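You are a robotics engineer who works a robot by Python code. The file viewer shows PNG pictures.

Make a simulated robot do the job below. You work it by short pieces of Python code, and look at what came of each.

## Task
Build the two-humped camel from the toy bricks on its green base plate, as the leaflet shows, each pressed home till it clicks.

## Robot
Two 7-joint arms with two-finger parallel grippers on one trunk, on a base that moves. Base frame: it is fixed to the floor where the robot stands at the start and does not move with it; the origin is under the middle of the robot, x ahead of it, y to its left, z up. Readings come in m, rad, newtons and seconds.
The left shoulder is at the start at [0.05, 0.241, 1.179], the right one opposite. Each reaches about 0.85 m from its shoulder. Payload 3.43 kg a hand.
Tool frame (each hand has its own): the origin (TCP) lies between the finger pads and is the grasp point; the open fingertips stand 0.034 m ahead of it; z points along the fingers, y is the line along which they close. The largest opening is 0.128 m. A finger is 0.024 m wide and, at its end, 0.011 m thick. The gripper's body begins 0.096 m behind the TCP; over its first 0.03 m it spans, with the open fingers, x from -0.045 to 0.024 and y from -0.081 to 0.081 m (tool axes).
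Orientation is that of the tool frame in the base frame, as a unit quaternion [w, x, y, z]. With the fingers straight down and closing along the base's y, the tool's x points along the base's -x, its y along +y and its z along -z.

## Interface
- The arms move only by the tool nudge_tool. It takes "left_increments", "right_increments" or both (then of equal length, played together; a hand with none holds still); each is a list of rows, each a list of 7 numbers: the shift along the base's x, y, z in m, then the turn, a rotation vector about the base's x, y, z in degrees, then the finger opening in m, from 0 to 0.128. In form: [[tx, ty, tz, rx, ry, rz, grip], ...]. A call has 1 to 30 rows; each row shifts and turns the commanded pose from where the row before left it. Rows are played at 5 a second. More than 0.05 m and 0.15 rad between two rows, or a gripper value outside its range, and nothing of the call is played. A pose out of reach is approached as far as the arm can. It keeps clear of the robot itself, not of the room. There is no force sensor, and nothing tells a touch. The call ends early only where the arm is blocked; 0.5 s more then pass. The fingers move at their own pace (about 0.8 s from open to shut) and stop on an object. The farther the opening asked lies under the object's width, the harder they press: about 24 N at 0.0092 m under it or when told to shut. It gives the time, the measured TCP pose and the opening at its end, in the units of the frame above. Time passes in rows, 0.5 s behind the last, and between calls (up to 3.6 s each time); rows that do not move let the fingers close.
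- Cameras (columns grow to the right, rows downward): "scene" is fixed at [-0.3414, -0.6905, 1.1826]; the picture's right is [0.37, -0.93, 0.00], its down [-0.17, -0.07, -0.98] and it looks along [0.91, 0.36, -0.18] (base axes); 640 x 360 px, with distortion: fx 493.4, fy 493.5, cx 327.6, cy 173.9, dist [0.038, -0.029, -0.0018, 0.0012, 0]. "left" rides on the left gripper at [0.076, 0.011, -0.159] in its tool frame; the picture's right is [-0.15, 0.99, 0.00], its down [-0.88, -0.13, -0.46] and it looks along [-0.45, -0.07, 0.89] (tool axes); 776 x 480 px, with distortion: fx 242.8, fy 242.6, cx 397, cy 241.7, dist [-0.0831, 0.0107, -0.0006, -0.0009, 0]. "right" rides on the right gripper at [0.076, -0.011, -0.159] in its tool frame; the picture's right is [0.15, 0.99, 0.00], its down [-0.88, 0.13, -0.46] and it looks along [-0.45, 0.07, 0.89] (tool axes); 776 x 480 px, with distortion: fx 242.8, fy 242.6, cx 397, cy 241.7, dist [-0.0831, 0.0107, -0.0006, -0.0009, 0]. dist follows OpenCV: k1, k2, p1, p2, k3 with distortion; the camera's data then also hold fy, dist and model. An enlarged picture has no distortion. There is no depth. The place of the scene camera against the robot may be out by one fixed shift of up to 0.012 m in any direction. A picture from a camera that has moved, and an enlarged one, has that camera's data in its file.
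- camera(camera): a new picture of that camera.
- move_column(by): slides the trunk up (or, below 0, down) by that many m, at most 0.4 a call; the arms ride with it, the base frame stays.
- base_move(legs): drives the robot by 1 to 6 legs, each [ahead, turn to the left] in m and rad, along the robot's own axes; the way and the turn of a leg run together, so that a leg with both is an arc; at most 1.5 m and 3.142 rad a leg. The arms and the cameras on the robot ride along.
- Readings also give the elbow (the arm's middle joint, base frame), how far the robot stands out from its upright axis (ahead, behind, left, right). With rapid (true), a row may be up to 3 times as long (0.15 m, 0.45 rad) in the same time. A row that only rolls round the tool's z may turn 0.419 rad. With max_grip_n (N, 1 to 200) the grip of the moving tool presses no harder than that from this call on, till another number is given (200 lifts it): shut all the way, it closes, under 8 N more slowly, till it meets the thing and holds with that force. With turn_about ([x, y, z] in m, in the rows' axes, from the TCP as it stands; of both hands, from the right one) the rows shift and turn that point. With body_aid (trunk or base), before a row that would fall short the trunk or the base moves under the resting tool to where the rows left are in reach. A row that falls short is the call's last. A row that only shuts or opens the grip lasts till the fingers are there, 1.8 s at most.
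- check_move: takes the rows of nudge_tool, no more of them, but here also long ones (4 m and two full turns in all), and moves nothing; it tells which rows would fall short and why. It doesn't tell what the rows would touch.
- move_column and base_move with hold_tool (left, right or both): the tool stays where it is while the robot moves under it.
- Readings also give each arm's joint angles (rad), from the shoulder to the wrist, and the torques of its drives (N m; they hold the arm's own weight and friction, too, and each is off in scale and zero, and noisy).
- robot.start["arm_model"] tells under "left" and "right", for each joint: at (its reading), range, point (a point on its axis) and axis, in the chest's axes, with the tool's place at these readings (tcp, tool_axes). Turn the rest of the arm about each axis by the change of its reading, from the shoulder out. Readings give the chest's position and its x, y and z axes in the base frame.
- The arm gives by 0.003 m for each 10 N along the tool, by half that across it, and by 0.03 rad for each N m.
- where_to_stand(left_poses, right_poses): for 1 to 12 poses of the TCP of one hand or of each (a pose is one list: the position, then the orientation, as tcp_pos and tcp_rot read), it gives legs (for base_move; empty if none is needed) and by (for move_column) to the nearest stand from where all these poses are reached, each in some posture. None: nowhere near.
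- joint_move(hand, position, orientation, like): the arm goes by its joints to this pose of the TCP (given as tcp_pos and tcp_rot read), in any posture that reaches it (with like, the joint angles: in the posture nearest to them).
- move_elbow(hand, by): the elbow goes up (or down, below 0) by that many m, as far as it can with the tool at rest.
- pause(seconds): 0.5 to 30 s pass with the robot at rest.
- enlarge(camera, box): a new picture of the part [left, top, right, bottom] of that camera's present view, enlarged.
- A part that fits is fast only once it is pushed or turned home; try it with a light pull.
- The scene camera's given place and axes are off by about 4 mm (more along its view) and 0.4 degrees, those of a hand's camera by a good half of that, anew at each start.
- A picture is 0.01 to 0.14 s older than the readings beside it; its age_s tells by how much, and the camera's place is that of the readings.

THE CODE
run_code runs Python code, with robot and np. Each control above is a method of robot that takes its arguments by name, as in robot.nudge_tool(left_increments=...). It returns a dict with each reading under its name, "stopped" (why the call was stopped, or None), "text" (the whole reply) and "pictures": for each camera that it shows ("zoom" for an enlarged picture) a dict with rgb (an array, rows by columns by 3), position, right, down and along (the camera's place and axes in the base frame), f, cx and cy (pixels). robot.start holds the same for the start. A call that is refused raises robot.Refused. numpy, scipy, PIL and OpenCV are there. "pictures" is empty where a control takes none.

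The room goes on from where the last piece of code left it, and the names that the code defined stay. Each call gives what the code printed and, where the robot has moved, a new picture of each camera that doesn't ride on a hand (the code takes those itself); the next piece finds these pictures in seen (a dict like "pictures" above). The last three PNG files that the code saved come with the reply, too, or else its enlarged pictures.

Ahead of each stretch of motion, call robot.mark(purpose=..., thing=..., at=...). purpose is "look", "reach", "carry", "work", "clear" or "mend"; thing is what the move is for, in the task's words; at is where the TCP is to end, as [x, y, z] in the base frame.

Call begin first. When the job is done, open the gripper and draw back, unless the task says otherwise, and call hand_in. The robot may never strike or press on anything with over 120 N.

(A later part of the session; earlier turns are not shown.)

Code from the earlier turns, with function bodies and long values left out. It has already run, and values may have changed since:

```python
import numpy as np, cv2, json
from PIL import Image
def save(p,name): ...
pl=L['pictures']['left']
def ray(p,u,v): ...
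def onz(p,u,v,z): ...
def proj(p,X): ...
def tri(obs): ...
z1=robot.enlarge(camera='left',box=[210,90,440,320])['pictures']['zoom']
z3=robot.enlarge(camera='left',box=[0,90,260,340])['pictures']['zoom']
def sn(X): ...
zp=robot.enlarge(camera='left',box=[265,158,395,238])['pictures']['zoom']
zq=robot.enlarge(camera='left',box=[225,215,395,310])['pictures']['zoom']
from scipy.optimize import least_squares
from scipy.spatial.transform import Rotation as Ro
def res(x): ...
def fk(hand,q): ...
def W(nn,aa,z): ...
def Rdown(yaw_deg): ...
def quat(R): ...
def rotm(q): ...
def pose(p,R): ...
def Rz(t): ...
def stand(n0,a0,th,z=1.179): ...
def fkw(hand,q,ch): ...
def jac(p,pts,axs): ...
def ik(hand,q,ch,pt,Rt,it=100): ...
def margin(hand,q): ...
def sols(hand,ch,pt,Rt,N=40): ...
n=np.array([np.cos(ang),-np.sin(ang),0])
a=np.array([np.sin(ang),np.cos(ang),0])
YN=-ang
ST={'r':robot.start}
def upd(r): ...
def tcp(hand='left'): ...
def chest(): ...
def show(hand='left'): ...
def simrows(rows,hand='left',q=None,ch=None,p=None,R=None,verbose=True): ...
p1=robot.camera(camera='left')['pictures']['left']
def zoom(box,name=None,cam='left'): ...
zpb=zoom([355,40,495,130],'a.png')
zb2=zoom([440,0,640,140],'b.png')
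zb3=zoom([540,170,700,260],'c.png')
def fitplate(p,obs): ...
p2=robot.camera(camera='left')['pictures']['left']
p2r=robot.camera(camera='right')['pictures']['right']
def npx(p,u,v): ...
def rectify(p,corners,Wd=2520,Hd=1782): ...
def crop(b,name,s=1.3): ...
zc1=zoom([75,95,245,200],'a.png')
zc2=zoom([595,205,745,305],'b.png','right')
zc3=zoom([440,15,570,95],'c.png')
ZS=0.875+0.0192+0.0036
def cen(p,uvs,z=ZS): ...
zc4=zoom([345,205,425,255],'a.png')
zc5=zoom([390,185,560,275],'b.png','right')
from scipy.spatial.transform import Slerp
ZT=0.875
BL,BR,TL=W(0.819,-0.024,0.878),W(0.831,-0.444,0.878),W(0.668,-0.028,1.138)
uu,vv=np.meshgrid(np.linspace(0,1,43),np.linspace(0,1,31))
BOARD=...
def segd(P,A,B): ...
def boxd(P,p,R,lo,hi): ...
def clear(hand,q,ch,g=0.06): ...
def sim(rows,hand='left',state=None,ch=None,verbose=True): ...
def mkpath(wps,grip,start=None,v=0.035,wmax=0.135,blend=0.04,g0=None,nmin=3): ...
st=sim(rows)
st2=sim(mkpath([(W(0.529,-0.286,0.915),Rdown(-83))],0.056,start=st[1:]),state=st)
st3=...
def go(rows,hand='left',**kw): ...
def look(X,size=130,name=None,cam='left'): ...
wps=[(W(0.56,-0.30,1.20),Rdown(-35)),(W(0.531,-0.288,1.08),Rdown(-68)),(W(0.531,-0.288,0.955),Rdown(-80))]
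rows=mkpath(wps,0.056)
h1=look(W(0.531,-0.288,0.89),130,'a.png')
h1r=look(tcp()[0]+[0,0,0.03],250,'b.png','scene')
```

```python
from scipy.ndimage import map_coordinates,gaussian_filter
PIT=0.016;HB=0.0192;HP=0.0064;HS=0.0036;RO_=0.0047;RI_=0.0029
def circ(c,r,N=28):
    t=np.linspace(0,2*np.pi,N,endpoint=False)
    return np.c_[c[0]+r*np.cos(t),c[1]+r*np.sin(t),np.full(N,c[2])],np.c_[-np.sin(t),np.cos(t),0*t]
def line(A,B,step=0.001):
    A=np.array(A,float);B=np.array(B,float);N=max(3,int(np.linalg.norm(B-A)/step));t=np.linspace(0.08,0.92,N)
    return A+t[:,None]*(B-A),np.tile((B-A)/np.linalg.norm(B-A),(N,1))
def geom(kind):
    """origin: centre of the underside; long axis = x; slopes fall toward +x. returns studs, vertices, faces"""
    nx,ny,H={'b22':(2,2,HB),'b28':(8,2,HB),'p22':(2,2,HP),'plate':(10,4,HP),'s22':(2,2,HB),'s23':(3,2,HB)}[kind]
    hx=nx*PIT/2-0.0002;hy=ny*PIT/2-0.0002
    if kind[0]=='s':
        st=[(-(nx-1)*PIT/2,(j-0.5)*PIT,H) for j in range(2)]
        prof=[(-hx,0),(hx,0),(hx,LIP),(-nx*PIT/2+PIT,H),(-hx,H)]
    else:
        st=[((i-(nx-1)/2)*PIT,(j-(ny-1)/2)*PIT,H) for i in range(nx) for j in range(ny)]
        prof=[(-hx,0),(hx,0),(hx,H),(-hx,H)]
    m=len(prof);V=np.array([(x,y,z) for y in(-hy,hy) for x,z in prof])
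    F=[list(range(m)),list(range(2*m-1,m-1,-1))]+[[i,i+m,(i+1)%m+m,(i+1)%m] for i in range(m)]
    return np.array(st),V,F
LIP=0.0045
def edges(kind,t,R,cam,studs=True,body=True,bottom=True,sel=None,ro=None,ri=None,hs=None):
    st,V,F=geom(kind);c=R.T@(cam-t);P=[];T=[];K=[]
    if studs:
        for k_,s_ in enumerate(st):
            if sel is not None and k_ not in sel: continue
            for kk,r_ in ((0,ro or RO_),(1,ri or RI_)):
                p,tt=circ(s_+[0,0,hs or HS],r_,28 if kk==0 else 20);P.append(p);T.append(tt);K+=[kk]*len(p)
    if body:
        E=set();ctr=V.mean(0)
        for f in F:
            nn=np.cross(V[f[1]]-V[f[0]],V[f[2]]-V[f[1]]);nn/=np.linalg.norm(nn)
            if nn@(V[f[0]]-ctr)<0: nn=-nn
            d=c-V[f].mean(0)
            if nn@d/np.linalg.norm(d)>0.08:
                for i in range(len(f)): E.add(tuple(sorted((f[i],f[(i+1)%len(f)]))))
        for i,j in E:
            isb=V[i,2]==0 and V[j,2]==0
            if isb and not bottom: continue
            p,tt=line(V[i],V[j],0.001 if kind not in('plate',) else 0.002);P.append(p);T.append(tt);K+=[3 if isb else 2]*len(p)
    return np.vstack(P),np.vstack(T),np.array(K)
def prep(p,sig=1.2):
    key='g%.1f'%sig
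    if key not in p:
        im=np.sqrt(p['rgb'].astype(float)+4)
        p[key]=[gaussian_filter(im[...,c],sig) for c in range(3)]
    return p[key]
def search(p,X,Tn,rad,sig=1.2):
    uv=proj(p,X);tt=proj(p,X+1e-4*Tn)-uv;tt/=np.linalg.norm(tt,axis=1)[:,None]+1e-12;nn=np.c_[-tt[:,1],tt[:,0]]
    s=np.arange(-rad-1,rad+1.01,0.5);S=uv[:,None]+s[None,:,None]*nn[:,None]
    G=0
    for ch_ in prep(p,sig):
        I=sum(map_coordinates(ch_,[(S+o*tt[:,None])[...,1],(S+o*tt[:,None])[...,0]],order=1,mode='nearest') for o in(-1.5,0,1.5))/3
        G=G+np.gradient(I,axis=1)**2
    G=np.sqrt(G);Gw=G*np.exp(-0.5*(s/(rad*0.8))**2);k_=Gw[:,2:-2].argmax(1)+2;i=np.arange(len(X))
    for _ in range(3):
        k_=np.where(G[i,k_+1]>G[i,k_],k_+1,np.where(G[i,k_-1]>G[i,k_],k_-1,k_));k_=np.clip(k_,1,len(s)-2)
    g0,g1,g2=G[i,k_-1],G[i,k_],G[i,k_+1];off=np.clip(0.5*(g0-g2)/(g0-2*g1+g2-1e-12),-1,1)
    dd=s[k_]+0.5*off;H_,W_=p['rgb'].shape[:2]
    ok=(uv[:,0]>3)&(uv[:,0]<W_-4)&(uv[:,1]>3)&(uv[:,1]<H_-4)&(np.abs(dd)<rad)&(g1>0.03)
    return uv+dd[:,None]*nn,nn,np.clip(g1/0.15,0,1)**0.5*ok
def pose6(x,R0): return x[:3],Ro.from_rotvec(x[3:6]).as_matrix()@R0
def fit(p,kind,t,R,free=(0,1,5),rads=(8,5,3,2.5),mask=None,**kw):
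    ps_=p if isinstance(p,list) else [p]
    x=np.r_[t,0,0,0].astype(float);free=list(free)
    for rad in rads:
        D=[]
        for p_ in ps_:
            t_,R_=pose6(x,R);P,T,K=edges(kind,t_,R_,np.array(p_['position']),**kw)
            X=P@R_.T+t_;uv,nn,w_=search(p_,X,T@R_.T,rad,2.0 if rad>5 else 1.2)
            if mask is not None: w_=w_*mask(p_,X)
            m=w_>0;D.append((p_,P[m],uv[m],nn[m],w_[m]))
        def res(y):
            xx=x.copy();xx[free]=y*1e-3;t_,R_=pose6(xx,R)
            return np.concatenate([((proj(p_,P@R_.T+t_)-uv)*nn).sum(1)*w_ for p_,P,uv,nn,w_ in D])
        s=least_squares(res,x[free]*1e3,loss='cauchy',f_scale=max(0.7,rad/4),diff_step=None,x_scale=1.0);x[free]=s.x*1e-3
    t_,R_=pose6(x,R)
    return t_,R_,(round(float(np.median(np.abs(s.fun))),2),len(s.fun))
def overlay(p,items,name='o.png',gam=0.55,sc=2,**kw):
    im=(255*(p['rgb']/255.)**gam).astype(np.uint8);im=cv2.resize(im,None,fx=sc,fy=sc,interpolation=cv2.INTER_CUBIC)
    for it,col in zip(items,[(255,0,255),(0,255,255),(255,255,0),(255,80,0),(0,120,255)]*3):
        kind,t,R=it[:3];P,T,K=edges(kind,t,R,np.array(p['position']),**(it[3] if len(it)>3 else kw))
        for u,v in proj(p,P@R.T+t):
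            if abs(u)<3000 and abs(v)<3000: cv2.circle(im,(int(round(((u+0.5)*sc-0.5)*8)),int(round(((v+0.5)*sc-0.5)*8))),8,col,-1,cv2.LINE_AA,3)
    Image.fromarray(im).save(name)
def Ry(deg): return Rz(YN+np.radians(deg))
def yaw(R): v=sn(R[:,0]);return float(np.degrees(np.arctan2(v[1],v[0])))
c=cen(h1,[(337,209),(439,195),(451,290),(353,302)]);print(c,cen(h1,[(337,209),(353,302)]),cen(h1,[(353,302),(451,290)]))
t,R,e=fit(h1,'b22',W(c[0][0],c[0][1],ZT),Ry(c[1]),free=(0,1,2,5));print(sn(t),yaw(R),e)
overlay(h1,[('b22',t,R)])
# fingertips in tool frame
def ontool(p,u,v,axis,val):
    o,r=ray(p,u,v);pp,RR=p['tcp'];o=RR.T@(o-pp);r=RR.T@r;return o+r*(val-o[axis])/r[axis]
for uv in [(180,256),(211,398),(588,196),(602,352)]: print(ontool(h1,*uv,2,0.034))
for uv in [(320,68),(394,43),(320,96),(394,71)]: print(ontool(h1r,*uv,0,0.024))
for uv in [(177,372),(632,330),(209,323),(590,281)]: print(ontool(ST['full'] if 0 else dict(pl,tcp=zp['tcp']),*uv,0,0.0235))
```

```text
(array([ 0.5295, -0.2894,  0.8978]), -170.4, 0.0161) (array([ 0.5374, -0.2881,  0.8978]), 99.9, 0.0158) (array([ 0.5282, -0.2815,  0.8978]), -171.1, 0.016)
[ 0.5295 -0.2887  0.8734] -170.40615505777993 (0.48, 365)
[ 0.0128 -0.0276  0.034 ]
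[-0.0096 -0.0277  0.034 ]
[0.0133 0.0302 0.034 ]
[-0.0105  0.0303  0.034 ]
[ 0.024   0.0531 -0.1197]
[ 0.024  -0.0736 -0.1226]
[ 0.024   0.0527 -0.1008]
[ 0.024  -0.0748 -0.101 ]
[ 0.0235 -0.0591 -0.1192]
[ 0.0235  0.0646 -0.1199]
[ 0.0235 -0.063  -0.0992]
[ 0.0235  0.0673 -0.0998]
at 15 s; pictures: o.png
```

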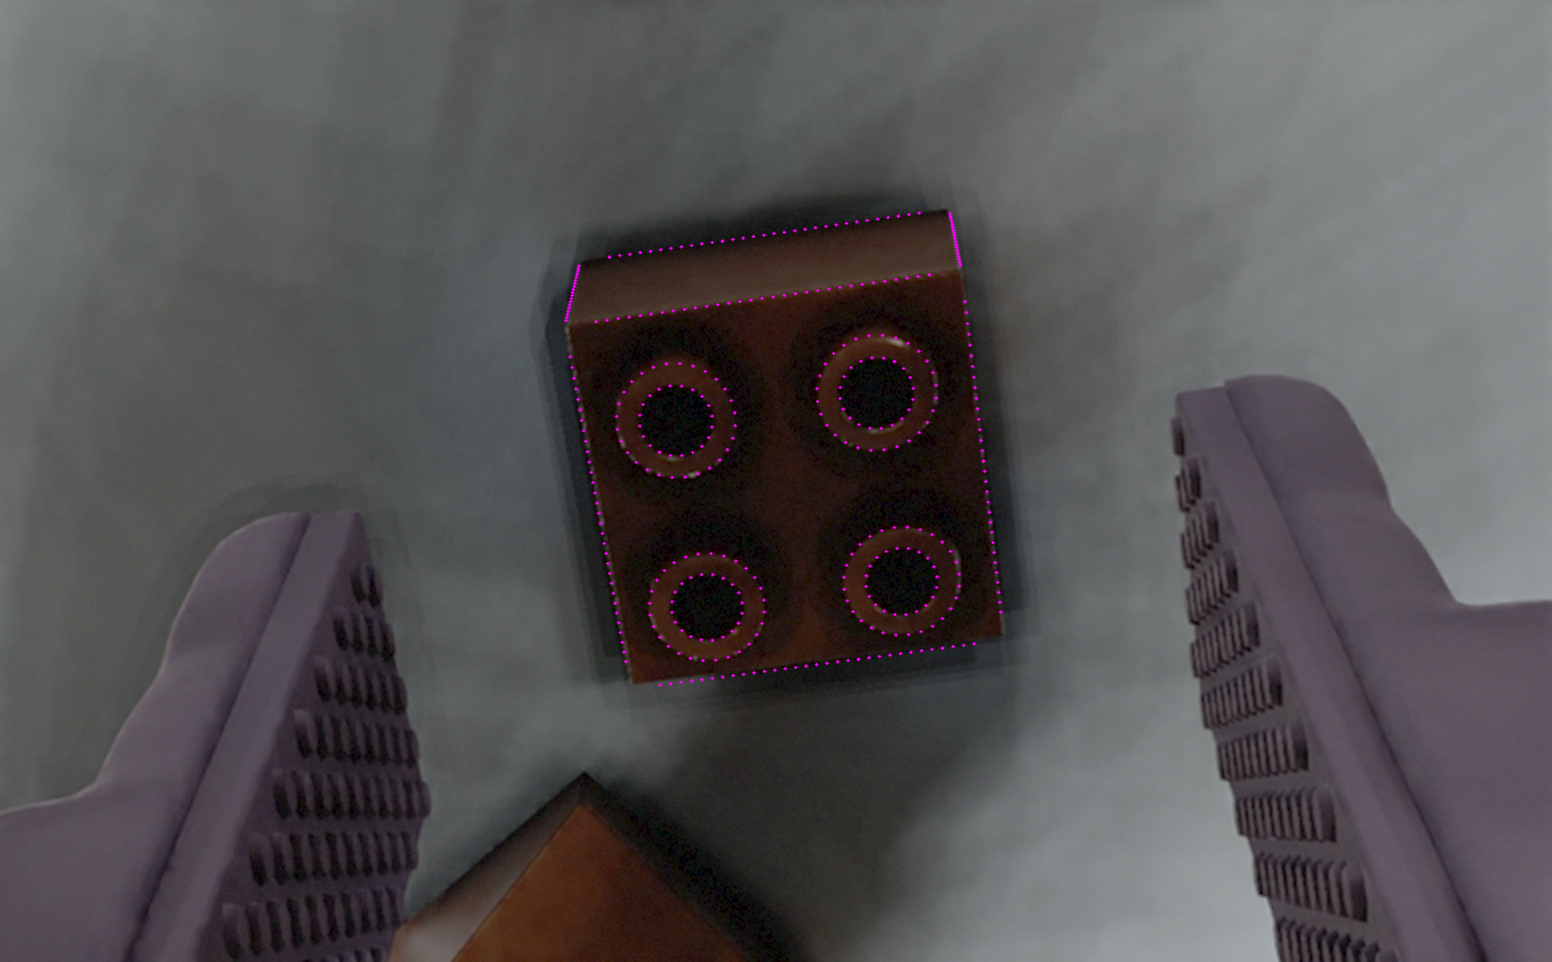

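```python
def fitdims(p,kind,t,R,body=True):
    global HS,RO_,RI_,HP,HB
    out=[]
    for hs in (0.0032,0.0036,0.004,0.0044,0.0048,0.0052):
        t_,R_,e=fit(p,kind,t,R,free=(0,1,2,5),hs=hs)
        P,T,K=edges(kind,t_,R_,np.array(p['position']),hs=hs);X=P@R_.T+t_
        uv,nn,w_=search(p,X,T@R_.T,3);d=((uv-proj(p,X))*nn).sum(1)
        out.append((hs,round(float(np.sum(np.minimum(d**2,2.25)*w_)/w_.sum()),3),round(t_[2],4)))
    print(kind,out)
fitdims(h1,'b22',t,R)
fitdims(zc1,'b28',W(0.7931,0.1483,ZT),Ry(91.5))
fitdims(zb2,'b22',W(0.7316,0.1006,ZT),Ry(-70))
fitdims(zb2,'b22',W(0.7337,0.0332,ZT),Ry(-104))
fitdims(zq,'b22',W(0.7268,0.0344,ZT),Ry(-104))
fitdims(zp,'plate',W(0.6029,0.1736,ZT),Ry(90))
fitdims(zpb,'plate',W(0.6095,0.1738,ZT),Ry(89.8))
fitdims(zc5,'p22',W(0.6163,-0.4948,ZT),Ry(-67.5))
t1,R1,e=fit(zpb,'plate',W(0.6095,0.1738,ZT),Ry(89.8),free=(0,1,2,5),hs=0.0045);overlay(zpb,[('plate',t1,R1)],'a.png',hs=0.0045)
t2,R2,e=fit(zc2,'plate',W(0.6036,0.1673,ZT),Ry(90.5),free=(0,1,2,5),hs=0.0045);print(sn(t2));
t3,R3,e=fit(zc2,'b28',W(0.7852,0.1447,ZT),Ry(91.4),free=(0,1,2,5),hs=0.0045);print(sn(t3));overlay(zc2,[('plate',t2,R2),('b28',t3,R3)],'b.png',hs=0.0045)
```

```text
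b22 [(0.0032, 0.614, np.float64(0.8741)), (0.0036, 0.598, np.float64(0.8735)), (0.004, 0.584, np.float64(0.8724)), (0.0044, 0.606, np.float64(0.8719)), (0.0048, 0.744, np.float64(0.8713)), (0.0052, 0.866, np.float64(0.8707))]
b28 [(0.0032, 0.578, np.float64(0.8764)), (0.0036, 0.561, np.float64(0.8758)), (0.004, 0.565, np.float64(0.8754)), (0.0044, 0.57, np.float64(0.8746)), (0.0048, 0.596, np.float64(0.8743)), (0.0052, 0.627, np.float64(0.8742))]
b22 [(0.0032, 0.31, np.float64(0.8735)), (0.0036, 0.297, np.float64(0.8735)), (0.004, 0.282, np.float64(0.8737)), (0.0044, 0.313, np.float64(0.8736)), (0.0048, 0.374, np.float64(0.8732)), (0.0052, 0.469, np.float64(0.8716))]
b22 [(0.0032, 0.491, np.float64(0.8733)), (0.0036, 0.398, np.float64(0.8733)), (0.004, 0.395, np.float64(0.8731)), (0.0044, 0.418, np.float64(0.8726)), (0.0048, 0.488, np.float64(0.8717)), (0.0052, 0.592, np.float64(0.8701))]
b22 [(0.0032, 0.572, np.float64(0.8718)), (0.0036, 0.357, np.float64(0.8718)), (0.004, 0.258, np.float64(0.8716)), (0.0044, 0.301, np.float64(0.8707)), (0.0048, 0.424, np.float64(0.8695)), (0.0052, 0.642, np.float64(0.8673))]
plate [(0.0032, 0.24, np.float64(0.8751)), (0.0036, 0.208, np.float64(0.8746)), (0.004, 0.152, np.float64(0.8741)), (0.0044, 0.139, np.float64(0.8737)), (0.0048, 0.17, np.float64(0.8734)), (0.0052, 0.237, np.float64(0.8731))]
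plate [(0.0032, 0.245, np.float64(0.8767)), (0.0036, 0.221, np.float64(0.8763)), (0.004, 0.169, np.float64(0.8759)), (0.0044, 0.132, np.float64(0.8755)), (0.0048, 0.126, np.float64(0.8752)), (0.0052, 0.129, np.float64(0.8748))]
p22 [(0.0032, 1.007, np.float64(0.8711)), (0.0036, 1.168, np.float64(0.8816)), (0.004, 1.142, np.float64(0.8817)), (0.0044, 1.101, np.float64(0.8815)), (0.0048, 0.95, np.float64(0.8989)), (0.0052, 0.925, np.float64(0.8988))]
[0.6067 0.1741 0.8702]
[0.7912 0.1535 0.8692]
at 15 s; pictures: a.png, b.png
```

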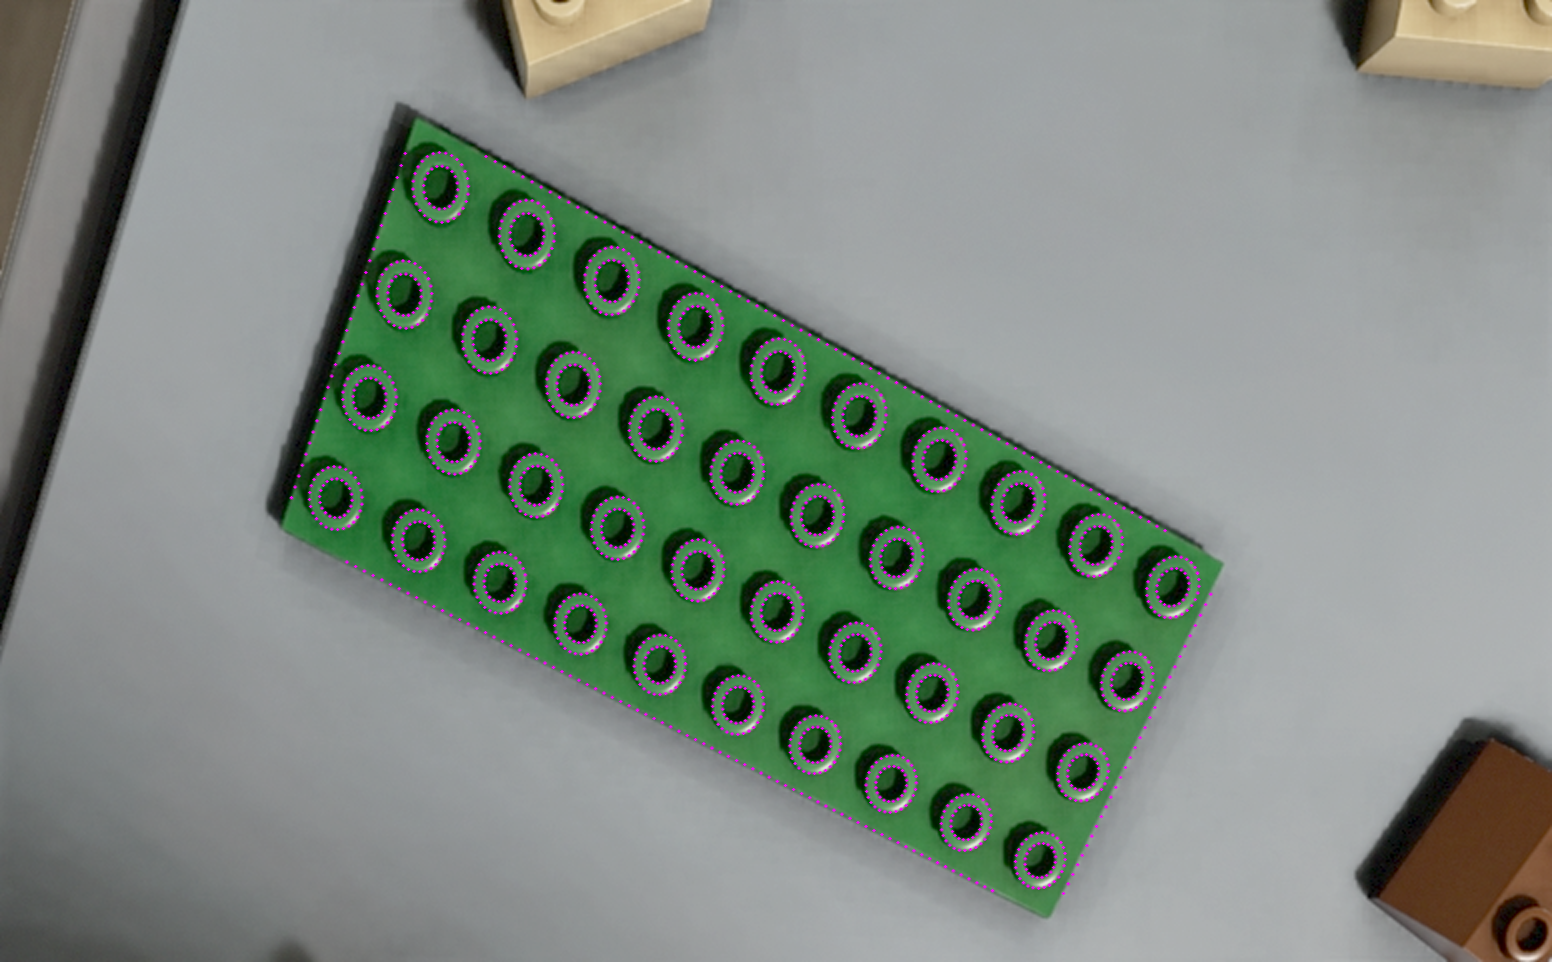

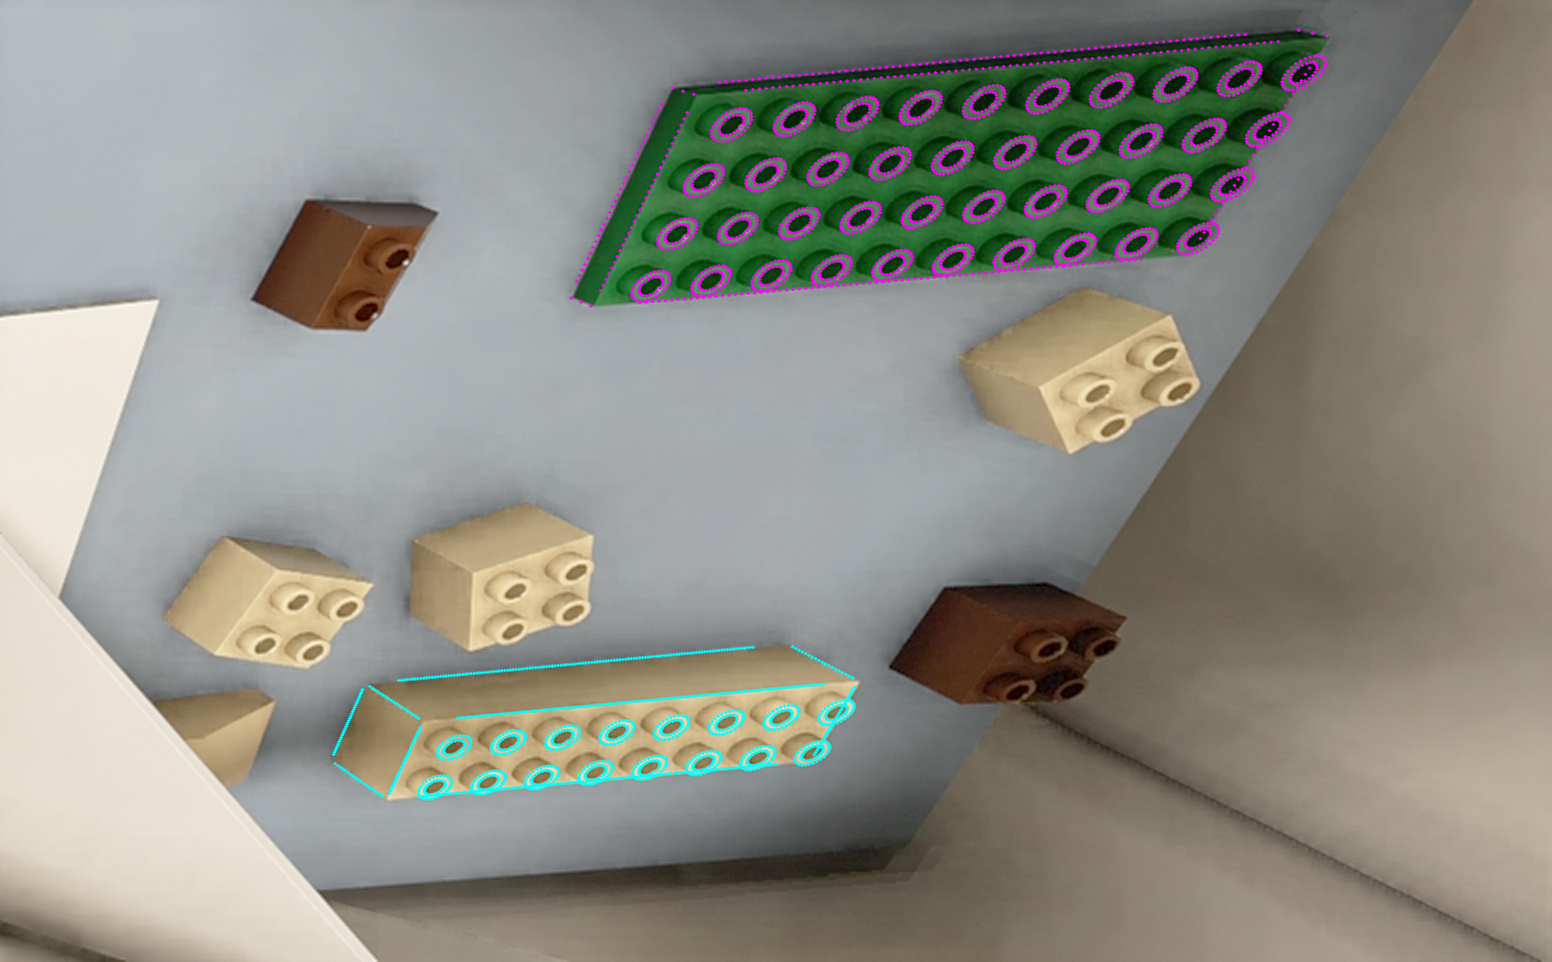

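```python
HS=0.0044
T0=(np.array(robot.start['left_tcp_pos']),rotm(robot.start['left_tcp_rot']))
for p_ in (zq,z1,z3): p_['tcp']=T0
CAL=np.zeros(6)
def corr(p,c=None,noise=None):
    c=CAL if c is None else c
    pp,RR=p['tcp'];o=np.array(p['position']);dR=Ro.from_rotvec(RR@c[3:6]).as_matrix();o=o+RR@c[:3]
    if noise is not None:
        N_=Ro.from_rotvec(noise[3:]).as_matrix();o=pp+N_@(o-pp)+noise[:3];dR=N_@dR
    q=dict(p);q['position']=o
    for k_ in('right','down','along'): q[k_]=dR@np.array(p[k_])
    return q
OBS=[]
def addobs(p,name,kind,t,R,view,**kw):
    t,R,e=fit(p,kind,t,R,free=(0,1,2,5),**kw)
    P,T,K=edges(kind,t,R,np.array(p['position']),**kw);X=P@R.T+t
    st=geom(kind)[0]+[0,0,HS]
    if kind=='plate': st=st[[0,3,17,22,36,39]]
    if kind=='b28': st=st[[0,1,7,8,14,15]]
    OBS.append((p,name,st,proj(p,st@R.T+t),view,t,R));print(name,view,sn(t),round(yaw(R),1),e)
addobs(zp,'plate','plate',W(0.6029,0.1736,.874),Ry(90),0,bottom=False)
addobs(zpb,'plate','plate',W(0.6095,0.1738,.875),Ry(89.8),1,bottom=False)
addobs(zq,'T4','b22',W(0.7268,0.0344,ZT),Ry(-104),0)
addobs(zb2,'T4','b22',W(0.7337,0.0332,ZT),Ry(-104),1)
addobs(zq,'B1','b22',W(0.7659,0.2677,ZT),Ry(90),0)
addobs(zc1,'B1','b22',W(0.7733,0.264,ZT),Ry(89),2)
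addobs(zc1,'long','b28',W(0.7931,0.1483,ZT),Ry(91.5),2)
addobs(zb3,'B2','b22',W(0.5326,-0.2837,ZT),Ry(-80),1)
addobs(zc4,'B2','b22',W(0.5346,-0.2888,ZT),Ry(-80),2)
addobs(h1,'B2','b22',W(0.5295,-0.2887,ZT),Ry(-80.4),3)
def bundle():
    names=sorted({o[1] for o in OBS});views=sorted({o[4] for o in OBS})
    x0=np.r_[np.zeros(6),0.874,0.874,np.concatenate([[[*o[5][:2],np.radians(yaw(o[6]))] for o in OBS if o[1]==nm][0] for nm in names]),np.zeros(6*len(views))]
    k0=8+3*len(names)
    def res(x):
        r=[x[:3]/0.002,x[3:6]/0.004,[(x[6]-x[7])/0.0007]]
        for p,nm,st,uv,vw,_,_ in OBS:
            i=8+3*names.index(nm);j=k0+6*views.index(vw)
            X=st@Rz(YN+x[i+2]).T+[x[i],x[i+1],x[7] if nm=='plate' else x[6]]
            r.append((proj(corr(p,x[:6],x[j:j+6]),X)-uv).ravel()/0.6)
        nz=x[k0:].reshape(-1,6);r+=[nz[:,:3].ravel()/0.0006,nz[:,3:].ravel()/0.002]
        q=corr(h1,x[:6]);F_=np.array([ontool(q,*uv,2,0.034) for uv in [(180,256),(211,398),(588,196),(602,352)]])
        r.append([F_[:,0].mean()/0.0007,F_[:,1].mean()/0.0003])
        return np.concatenate(r)
    s=least_squares(res,x0,x_scale=1e-3,loss='soft_l1');x=s.x
    sd=np.sqrt(np.diag(np.linalg.inv(s.jac.T@s.jac)))
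    print('cal mm',x[:3]*1e3,'deg',np.degrees(x[3:6]),'sd',sd[:8]*1e3,'table',x[6:8],'cost',s.cost,len(s.fun))
    for i,nm in enumerate(names): print(nm,sn(np.r_[x[8+3*i:10+3*i],0]),np.degrees(x[10+3*i]))
    return x
xb=bundle();CAL=xb[:6].copy()
t,R,e=fit(corr(h1),'b22',W(0.5305,-0.2868,xb[6]),Ry(-80.4),free=(0,1,2,5));print(sn(t),yaw(R),e)
```

```text
plate 0 [0.6033 0.1733 0.8738] 90.1 (0.2, 2110)
plate 1 [0.6093 0.1736 0.8755] 89.9 (0.17, 2140)
T4 0 [0.7302 0.0311 0.8707] -105.0 (0.34, 394)
T4 1 [0.7351 0.0319 0.8726] -105.7 (0.41, 389)
B1 0 [0.7708 0.2669 0.8686] 86.8 (0.31, 370)
B1 2 [0.7734 0.2743 0.867 ] 87.4 (0.43, 379)
long 2 [0.7925 0.1493 0.8746] 91.4 (0.54, 1079)
B2 1 [ 0.5325 -0.2903  0.8691] -80.8 (0.28, 397)
B2 2 [ 0.533  -0.2884  0.8715] -80.4 (0.43, 393)
B2 3 [ 0.5296 -0.2883  0.8719] -80.5 (0.6, 368)
cal mm [-0.5254 -1.3726  0.1058] deg [-0.0203 -0.2772 -0.0431] sd [0.7852 0.4402 1.4752 1.4378 2.0267 1.9199 1.6369 1.5441] table [0.8736 0.874 ] cost 5.175412301205567 125
B1 [0.7705 0.2669 0.    ] 87.05301572241257
B2 [ 0.5305 -0.2871  0.    ] -80.41844633832333
T4 [0.7315 0.0325 0.    ] -105.29049838028718
long [0.7898 0.1513 0.    ] 91.36365356265374
plate [0.6062 0.1732 0.    ] 90.07332923796733
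[ 0.5305 -0.2865  0.8721] -80.44699567329441 (0.6, 371)
at 15 s; pictures: none, as the robot has not moved
```

```python
ZT=0.8735
PL=dict(t=W(0.6062,0.1732,0.874),R=Ry(90.07))
def slot(c0,nx,layer):
    return PL['t']+PL['R']@np.array([(c0+(nx-1)/2-4.5)*PIT,0,HP+layer*HB])
def griprow(g): return [0,0,0,0,0,0,g]
rows=mkpath([(W(0.5305,-0.2868,0.9155),Rdown(-80.4))],0.056,v=0.02)+[griprow(0.056),griprow(0.0)]
go(rows);show()
g1=look(W(0.531,-0.288,0.89),130,'a.png')
t,R,e=fit(corr(g1),'b22',W(0.5305,-0.2868,ZT),Ry(-80.4),free=(0,1,2,5));print(sn(t),yaw(R),e)
def inhand(t,R):
    p,RR=tcp();return RR.T@(t-p),RR.T@R
H_=inhand(t,R);print('in hand',H_[0]*1e3)
overlay(corr(g1),[('b22',t,R)],'a.png',sc=1)
if 0.027<ST['r']['left_width']<0.034:
    tgt=slot(1,2,0)+[0,0,0.042+0.0044+0.007]
    rows=mkpath([(W(0.535,-0.283,0.975),Rdown(-81)),(W(0.565,-0.02,1.0),Rdown(-87)),(tgt+[0,0,0.025],Rdown(-89.9)),(tgt,Rdown(-89.9))],0.0)
    sim(rows);print(robot.check_move(left_increments=rows)['text'])
```

```text
t 17.7 stopped None tcp(n,a,z) [ 0.531  -0.2868  0.9147] x [ 0.1724 -0.985   0.0015] z [-0.001  -0.0017 -1.    ] w 0.0307 elbow [ 0.6135 -0.007   1.2165] q [1.702, 0.286, -1.794, 1.979, -1.527, 1.347, 0.524]
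[ 0.5311 -0.2879  0.8758] -79.81406131160729 (0.71, 264)
in hand [ 0.9902  0.0514 38.8763]
sim 17 rows q [ 1.81  1.69 -1.83  2.15 -1.6   1.57 -0.86] elbow [0.366 0.306 1.17 ] margins [1.06 0.7  0.74 0.14 1.26 0.34 2.15] err 0.0 {'upper': 0.04, 'fore': 0.047, 'wrist': 0.046, 'body': 0.019, 'cam': 0.039, 'fing': 0.079, 'wall': 0.183, 'side': 0.039}
every row is in reach
at 18 s; pictures: scene, a.png
```

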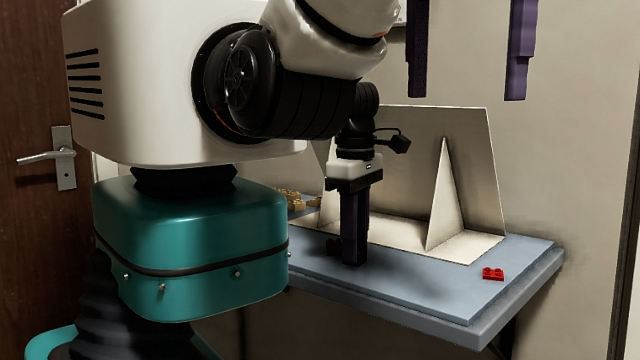

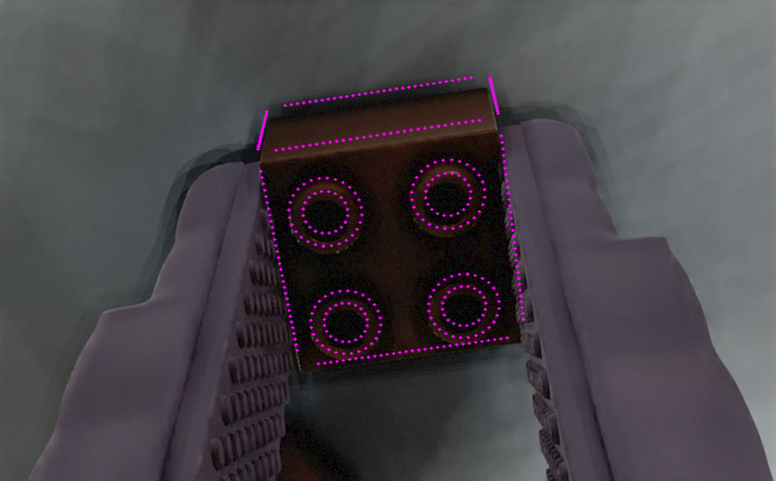

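```python
def grads(p):
    if 'gr' not in p: p['gr']=[np.gradient(c) for c in prep(p,1.2)]
    return p['gr']
def coarse(p,kind,t,R,span=22,dyaw=(0,),mask=None,**kw):
    best=(-1,);G=grads(p);H_,W_=p['rgb'].shape[:2]
    sh=np.stack(np.meshgrid(np.arange(-span,span+1),np.arange(-span,span+1)),-1).reshape(-1,2)
    for dy in dyaw:
        R_=Rz(np.radians(dy))@R
        P,T,K=edges(kind,t,R_,np.array(p['position']),**kw);X=P@R_.T+t
        if mask is not None: m=mask(p,X)>0;X=X[m];T=T[m]
        if len(X)>700: i=np.linspace(0,len(X)-1,700).astype(int);X=X[i];T=T[i]
        uv=proj(p,X);tt=proj(p,X+1e-4*T@R_.T)-uv;tt/=np.linalg.norm(tt,axis=1)[:,None]+1e-12;nn=np.c_[-tt[:,1],tt[:,0]]
        ok=(uv[:,0]>0)&(uv[:,0]<W_)&(uv[:,1]>0)&(uv[:,1]<H_);uv=uv[ok];nn=nn[ok];tt=tt[ok]
        S=np.round(uv[None]+sh[:,None]).astype(int);U=np.clip(S[...,0],0,W_-1);V=np.clip(S[...,1],0,H_-1)
        gn=np.sqrt(sum((g[1][V,U]*nn[:,0]+g[0][V,U]*nn[:,1])**2 for g in G))
        sc=np.sqrt(np.minimum(gn,0.6)).mean(1);k_=sc.argmax()
        if sc[k_]>best[0]: best=(sc[k_],sh[k_],R_)
    c=t+[0,0,0.015];u,v=proj(p,c)[0]+best[1]
    return t+onz(p,u,v,c[2])-c,best[2]
def locate(p,kind,t,R,free=(0,1,2,5),span=22,dyaw=(-2,0,2),mask=None,**kw):
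    t,R=coarse(p,kind,t,R,span,dyaw,mask,**kw)
    return fit(p,kind,t,R,free=free,rads=(4,3,2.5,2.5),mask=mask,**kw)
g1c=corr(g1)
t,R,e=locate(g1c,'b22',W(0.5305,-0.2868,ZT),Ry(-80.4));print(sn(t),yaw(R),e)
H_=inhand(t,R);print('in hand',H_[0]*1e3)
overlay(g1c,[('b22',t,R)],'a.png',sc=1)
rows=mkpath([(W(0.535,-0.283,0.97),Rdown(-81)),(W(0.56,-0.02,0.99),Rdown(-87)),(tgt+[0,0,0.025],Rdown(-89.9)),(tgt,Rdown(-89.9))],0.0)
sim(rows)
robot.mark(purpose='carry',thing='first brown 2x2 brick (foot) to the green base plate',at=(slot(1,2,0)+[0,0,0.041]).tolist())
go(rows);show()
k1=look(tcp()[0]+[0,0,-0.04],150,'b.png');save(ST['full'],'l.png')
```

```text
[ 0.5311 -0.2856  0.8735] -80.21089301941196 (0.71, 355)
in hand [-1.2496 -0.3864 41.1993]
sim 16 rows q [ 1.82  1.69 -1.84  2.15 -1.6   1.57 -0.86] elbow [0.366 0.306 1.17 ] margins [1.07 0.7  0.73 0.12 1.26 0.35 2.15] err 0.0 {'upper': 0.041, 'fore': 0.047, 'wrist': 0.05, 'body': 0.028, 'cam': 0.04, 'fing': 0.08, 'wall': 0.183, 'side': 0.039}
t 21.4 stopped None tcp(n,a,z) [0.6035 0.1262 0.934 ] x [ 0.0012 -1.      0.0016] z [-0.0012 -0.0016 -1.    ] w 0.0307 elbow [0.3635 0.3057 1.1716] q [1.745, 1.695, -1.77, 2.157, -1.6, 1.56, -0.857]
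at 21 s; pictures: scene, a.png, b.png, l.png
```

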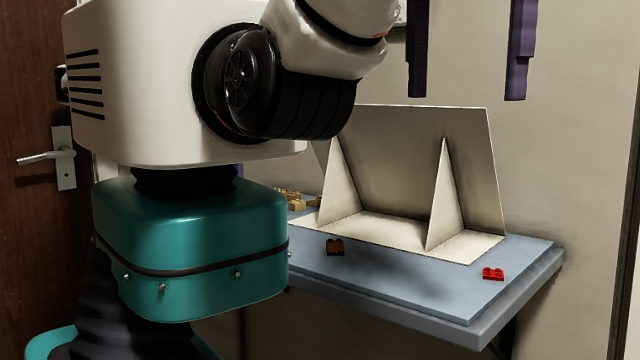

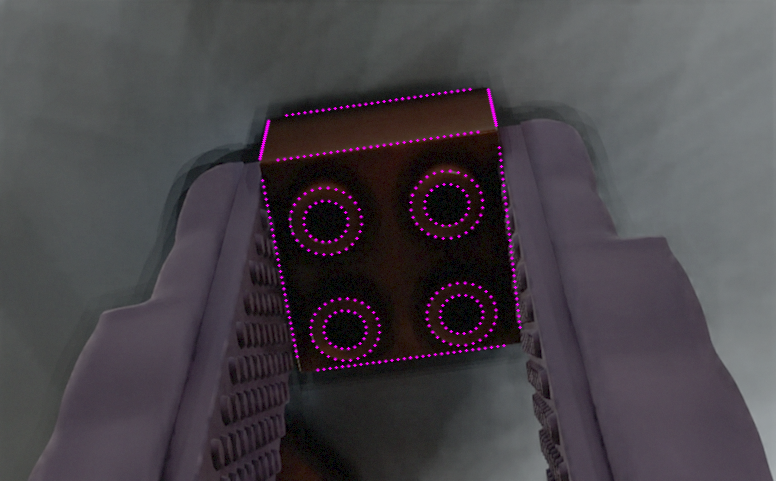

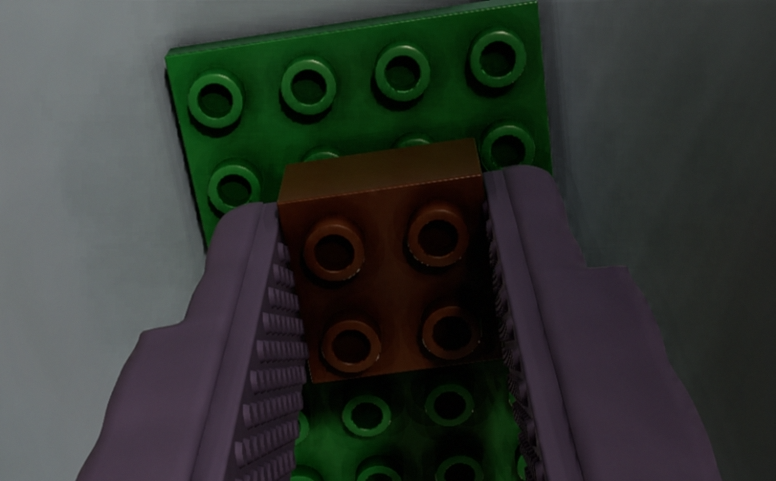

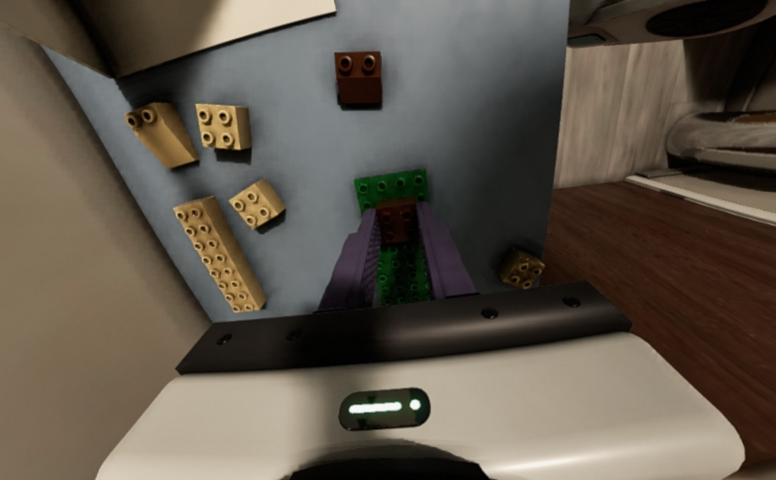

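```python
def hit(o,X,t,R,lo,hi,eps=0.0006):
    o_=R.T@(o-t);D=(X-t)@R-o_;L=np.linalg.norm(D,axis=1);D=D/L[:,None];D[np.abs(D)<1e-9]=1e-9
    t1=(np.array(lo)-o_)/D;t2=(np.array(hi)-o_)/D
    tn=np.minimum(t1,t2).max(1);tf=np.maximum(t1,t2).min(1)
    return (tn<tf)&(tn<L-eps)&(tf>0)
def bbox(kind,t,R,m=0.0008):
    st,V,F=geom(kind);return (t,R,V.min(0)-[m,m,m],V.max(0)+[m,m,HS+m])
def handboxes(p,w):
    pp,RR=p['tcp'];B=[(pp,RR,[-0.045,-0.069,-0.14],[0.0255,0.069,-0.095])]
    for s in(-1,1):
        for (z0,z1,th,hx) in((-0.1,0.035,0.012,0.0135),(-0.1,0.0,0.022,0.015)):
            y=sorted([s*(w/2-0.0003),s*(w/2+th)]);B.append((pp,RR,[-hx,y[0],z0],[hx,y[1],z1]))
    return B
def mk_mask(boxes,hand=True,w=None):
    def m(p,X):
        o=np.array(p['position']);v=np.ones(len(X),bool)
        for b in list(boxes)+(handboxes(p,w or ST['r']['left_width']) if hand else []): v&=~hit(o,X,*b)
        return v.astype(float)
    return m
def held_pred(H):
    p,RR=tcp();return p+RR@H[0],RR@H[1]
def rpy(R): 
    v=sn(R[:,2]);return np.degrees([v[0],v[1]]).round(2)
k1=look(tcp()[0]+[0,0,-0.045],150);kc=corr(k1)
tb,Rb=held_pred(H_)
tb,Rb,e=locate(kc,'b22',tb,Rb,free=(0,1,5),span=8,dyaw=(0,));print('brick',sn(tb),yaw(Rb),e,inhand(tb,Rb)[0]*1e3)
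tb2,Rb2,e=locate(kc,'b22',tb,Rb,free=(0,1,2,3,4,5),span=3,dyaw=(0,));print('brick6',sn(tb2),yaw(Rb2),rpy(Rb2),e,inhand(tb2,Rb2)[0]*1e3)
mask=mk_mask([bbox('b22',tb,Rb)])
tp,Rp,e=locate(kc,'plate',PL['t'],PL['R'],free=(0,1,2,5),mask=mask,span=15,dyaw=(0,),bottom=False);print('plate',sn(tp),yaw(Rp),e)
tp2,Rp2,e=locate(kc,'plate',PL['t'],PL['R'],free=(0,1,5),mask=mask,span=15,dyaw=(0,),bottom=False);print('plate zfix',sn(tp2),yaw(Rp2),e)
overlay(kc,[('b22',tb,Rb),('plate',tp,Rp)],'a.png')
# other bricks from here
for nm,kind,pos,yw in [('S1','s22',(0.615,0.019),83),('T4','b22',(0.7315,0.0325),-105.3),('T3','b22',(0.729,0.1),-70),('head','s23',(0.791,0.029),92),('T1','b22',(0.487,0.207),58)]:
    pz=corr(look(W(*pos,0.885),140));t,R,e=locate(pz,kind,W(*pos,ZT),Ry(yw),span=30,dyaw=(-4,-2,0,2,4));print(nm,sn(t),yaw(R),e)
    if kind[0]=='s': overlay(pz,[(kind,t,R)],nm+'.png',sc=1)
```

```text
brick [0.6036 0.1271 0.8928] -89.72136647856358 (0.66, 331) [-1.0177 -0.1933 41.1999]
brick6 [0.6037 0.1275 0.8924] -89.80135217791994 [-0.06 -0.57] (0.4, 329) [-1.3484 -0.2462 41.5802]
plate [0.6062 0.1734 0.8738] 90.07581665581775 (0.37, 380)
plate zfix [0.6062 0.1733 0.874 ] 90.07452773901275 (0.35, 378)
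S1 [0.6165 0.0201 0.8737] 81.57689162143379 (0.65, 257)
T4 [0.7311 0.0331 0.8739] -104.90482752166238 (0.39, 379)
T3 [0.7285 0.1004 0.8739] -70.5325229678191 (0.24, 380)
head [0.7898 0.0306 0.8744] 93.33611377937274 (0.47, 286)
T1 [0.4858 0.2078 0.8726] 60.04682393617148 (0.54, 409)
at 21 s; pictures: a.png, S1.png, head.png
```

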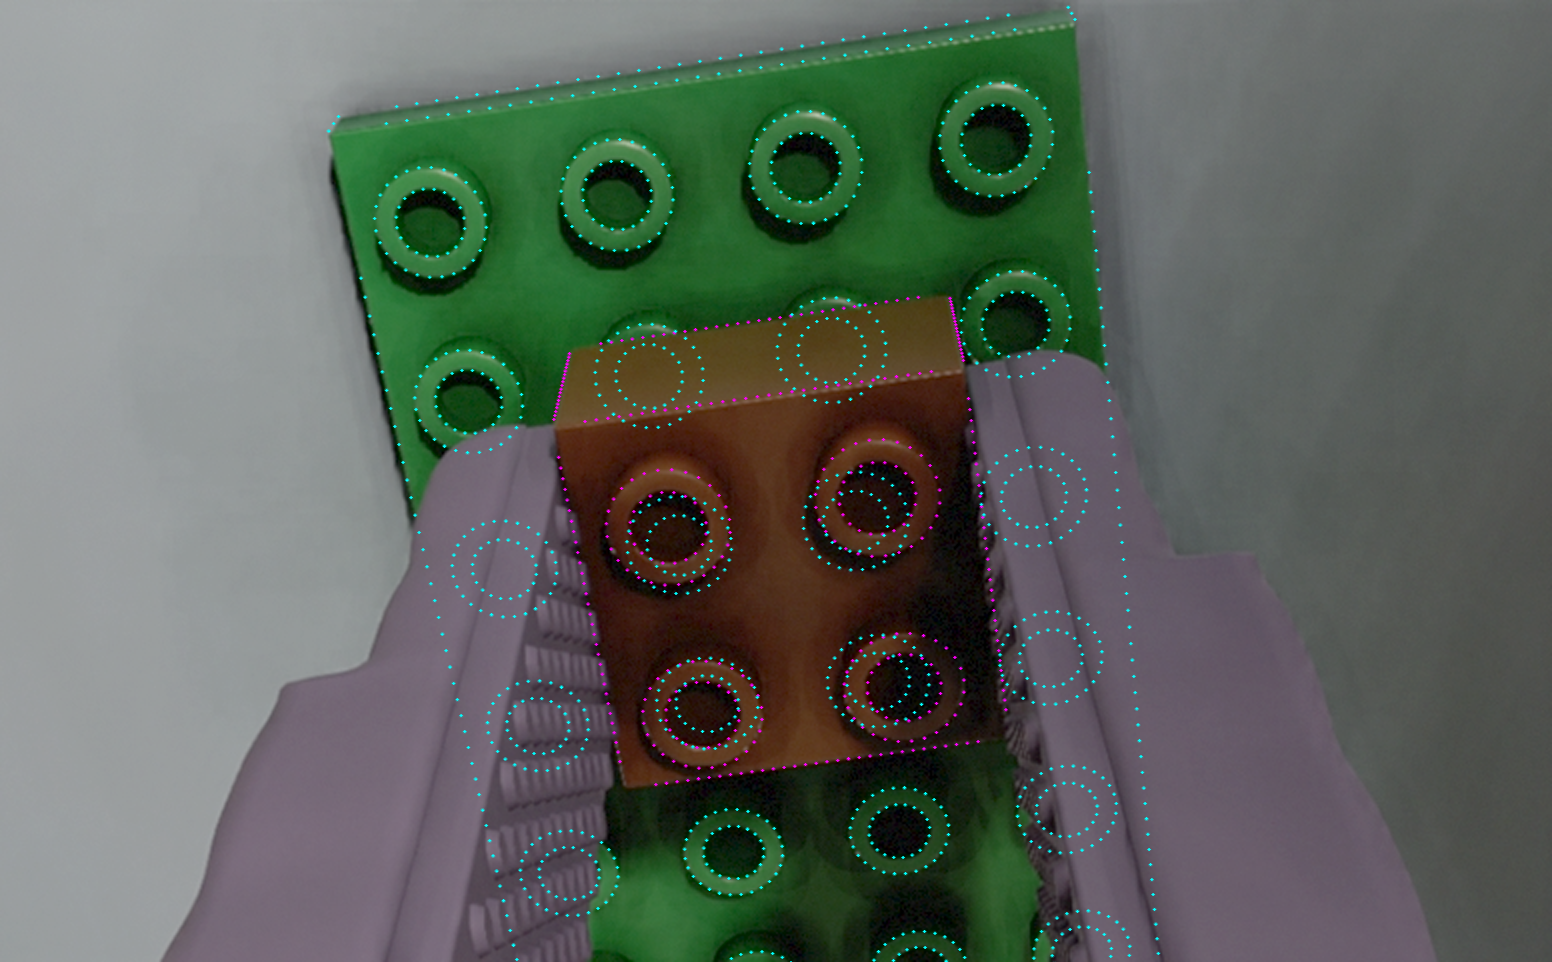

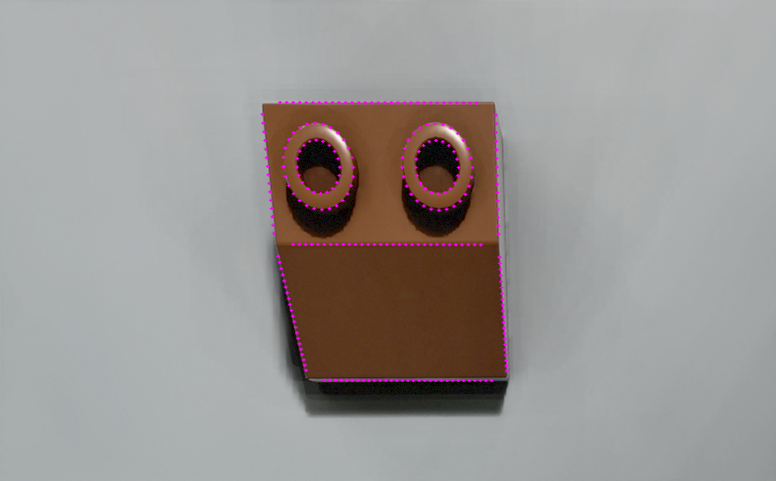

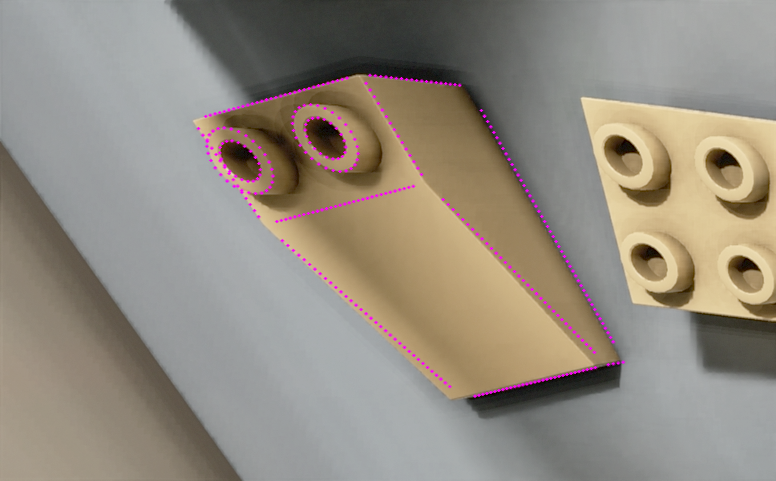

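```python
PL['t']=W(0.6062,0.1733,0.874)
BUILT=[]
def measure(kind,H,goal,name='a.png',size=150,extra=True,verbose=True,cz=-0.045):
    """held brick and the plate/built bricks in one picture -> error of the brick against its slot"""
    kc=corr(look(tcp()[0]+[0,0,cz],size))
    tb,Rb=held_pred(H)
    hm=mk_mask([],w=ST['r']['left_width']+0.002)
    tb,Rb,e=locate(kc,kind,tb,Rb,free=(0,1,5),span=10,dyaw=(-1,0,1),mask=hm)
    tb6,Rb6,e6=fit(kc,kind,tb,Rb,free=(0,1,2,3,4,5),rads=(3,2.5,2.5),mask=hm)
    boxes=[bbox(kind,tb,Rb)]+[bbox(*b) for b in BUILT]
    try: tp,Rp,ep=locate(kc,'plate',PL['t'],PL['R'],free=(0,1,5),mask=mk_mask(boxes),span=12,dyaw=(0,),bottom=False)
    except Exception as ex: tp,Rp,ep=PL['t'],PL['R'],None
    g=tp+Rp@(PL['R'].T@(goal-PL['t']))
    dy=(yaw(Rb)-yaw(Rp)+45)%90-45
    if verbose:
        print('plate shift mm',sn(tp-PL['t'])*1e3,'yaw',round(yaw(Rp),2),ep)
        print('brick-goal mm',sn(tb-g)*1e3,'dyaw',round(dy,2),e,'| 6dof',sn(tb6-g)*1e3,'tilt',rpy(Rb6),e6,'inhand',inhand(tb6,Rb6)[0]*1e3)
    if name: overlay(kc,[(kind,tb,Rb),('plate',tp,Rp)],name,sc=1.5)
    return dict(err=tb-g,dyaw=dy,err6=tb6-g,R6=Rb6,t=tb,R=Rb,t6=tb6,pic=kc,tp=tp,Rp=Rp,e=e,ep=ep)
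def small(d,dyaw=0,g=0.0,N=2,hold=0,rot=None):
    d=np.array(d,float);rv=np.array([0,0,dyaw],float) if rot is None else np.array(rot,float)
    return [[*(d/N).tolist(),*(rv/N).tolist(),g] for _ in range(N)]+[griprow(g)]*hold
goal=slot(1,2,0)
p0=tcp()[0]
d=W(0.0025,-0.002,-0.006)
go(small(d,-0.15));show();print('moved',sn(tcp()[0]-p0)*1e3)
m=measure('b22',H_,goal)
```

```text
t 22.0 stopped None tcp(n,a,z) [0.6087 0.1238 0.927 ] x [ 0.004  -1.      0.0044] z [-0.0008 -0.0044 -1.    ] w 0.0307 elbow [0.3724 0.3071 1.1734] q [1.735, 1.679, -1.78, 2.145, -1.609, 1.539, -0.852]
moved [ 5.219  -2.3859 -7.    ]
plate shift mm [-0.0806 -0.2675 -0.    ] yaw 90.19 (0.52, 364)
brick-goal mm [0.8618 0.3577 5.3953] dyaw 0.12 (0.87, 342) | 6dof [ 0.6224 -0.5174  8.0704] tilt [ 0.17 -0.45] (0.34, 317) inhand [-0.8955  1.7689 38.5275]
at 22 s; pictures: scene, a.png
```

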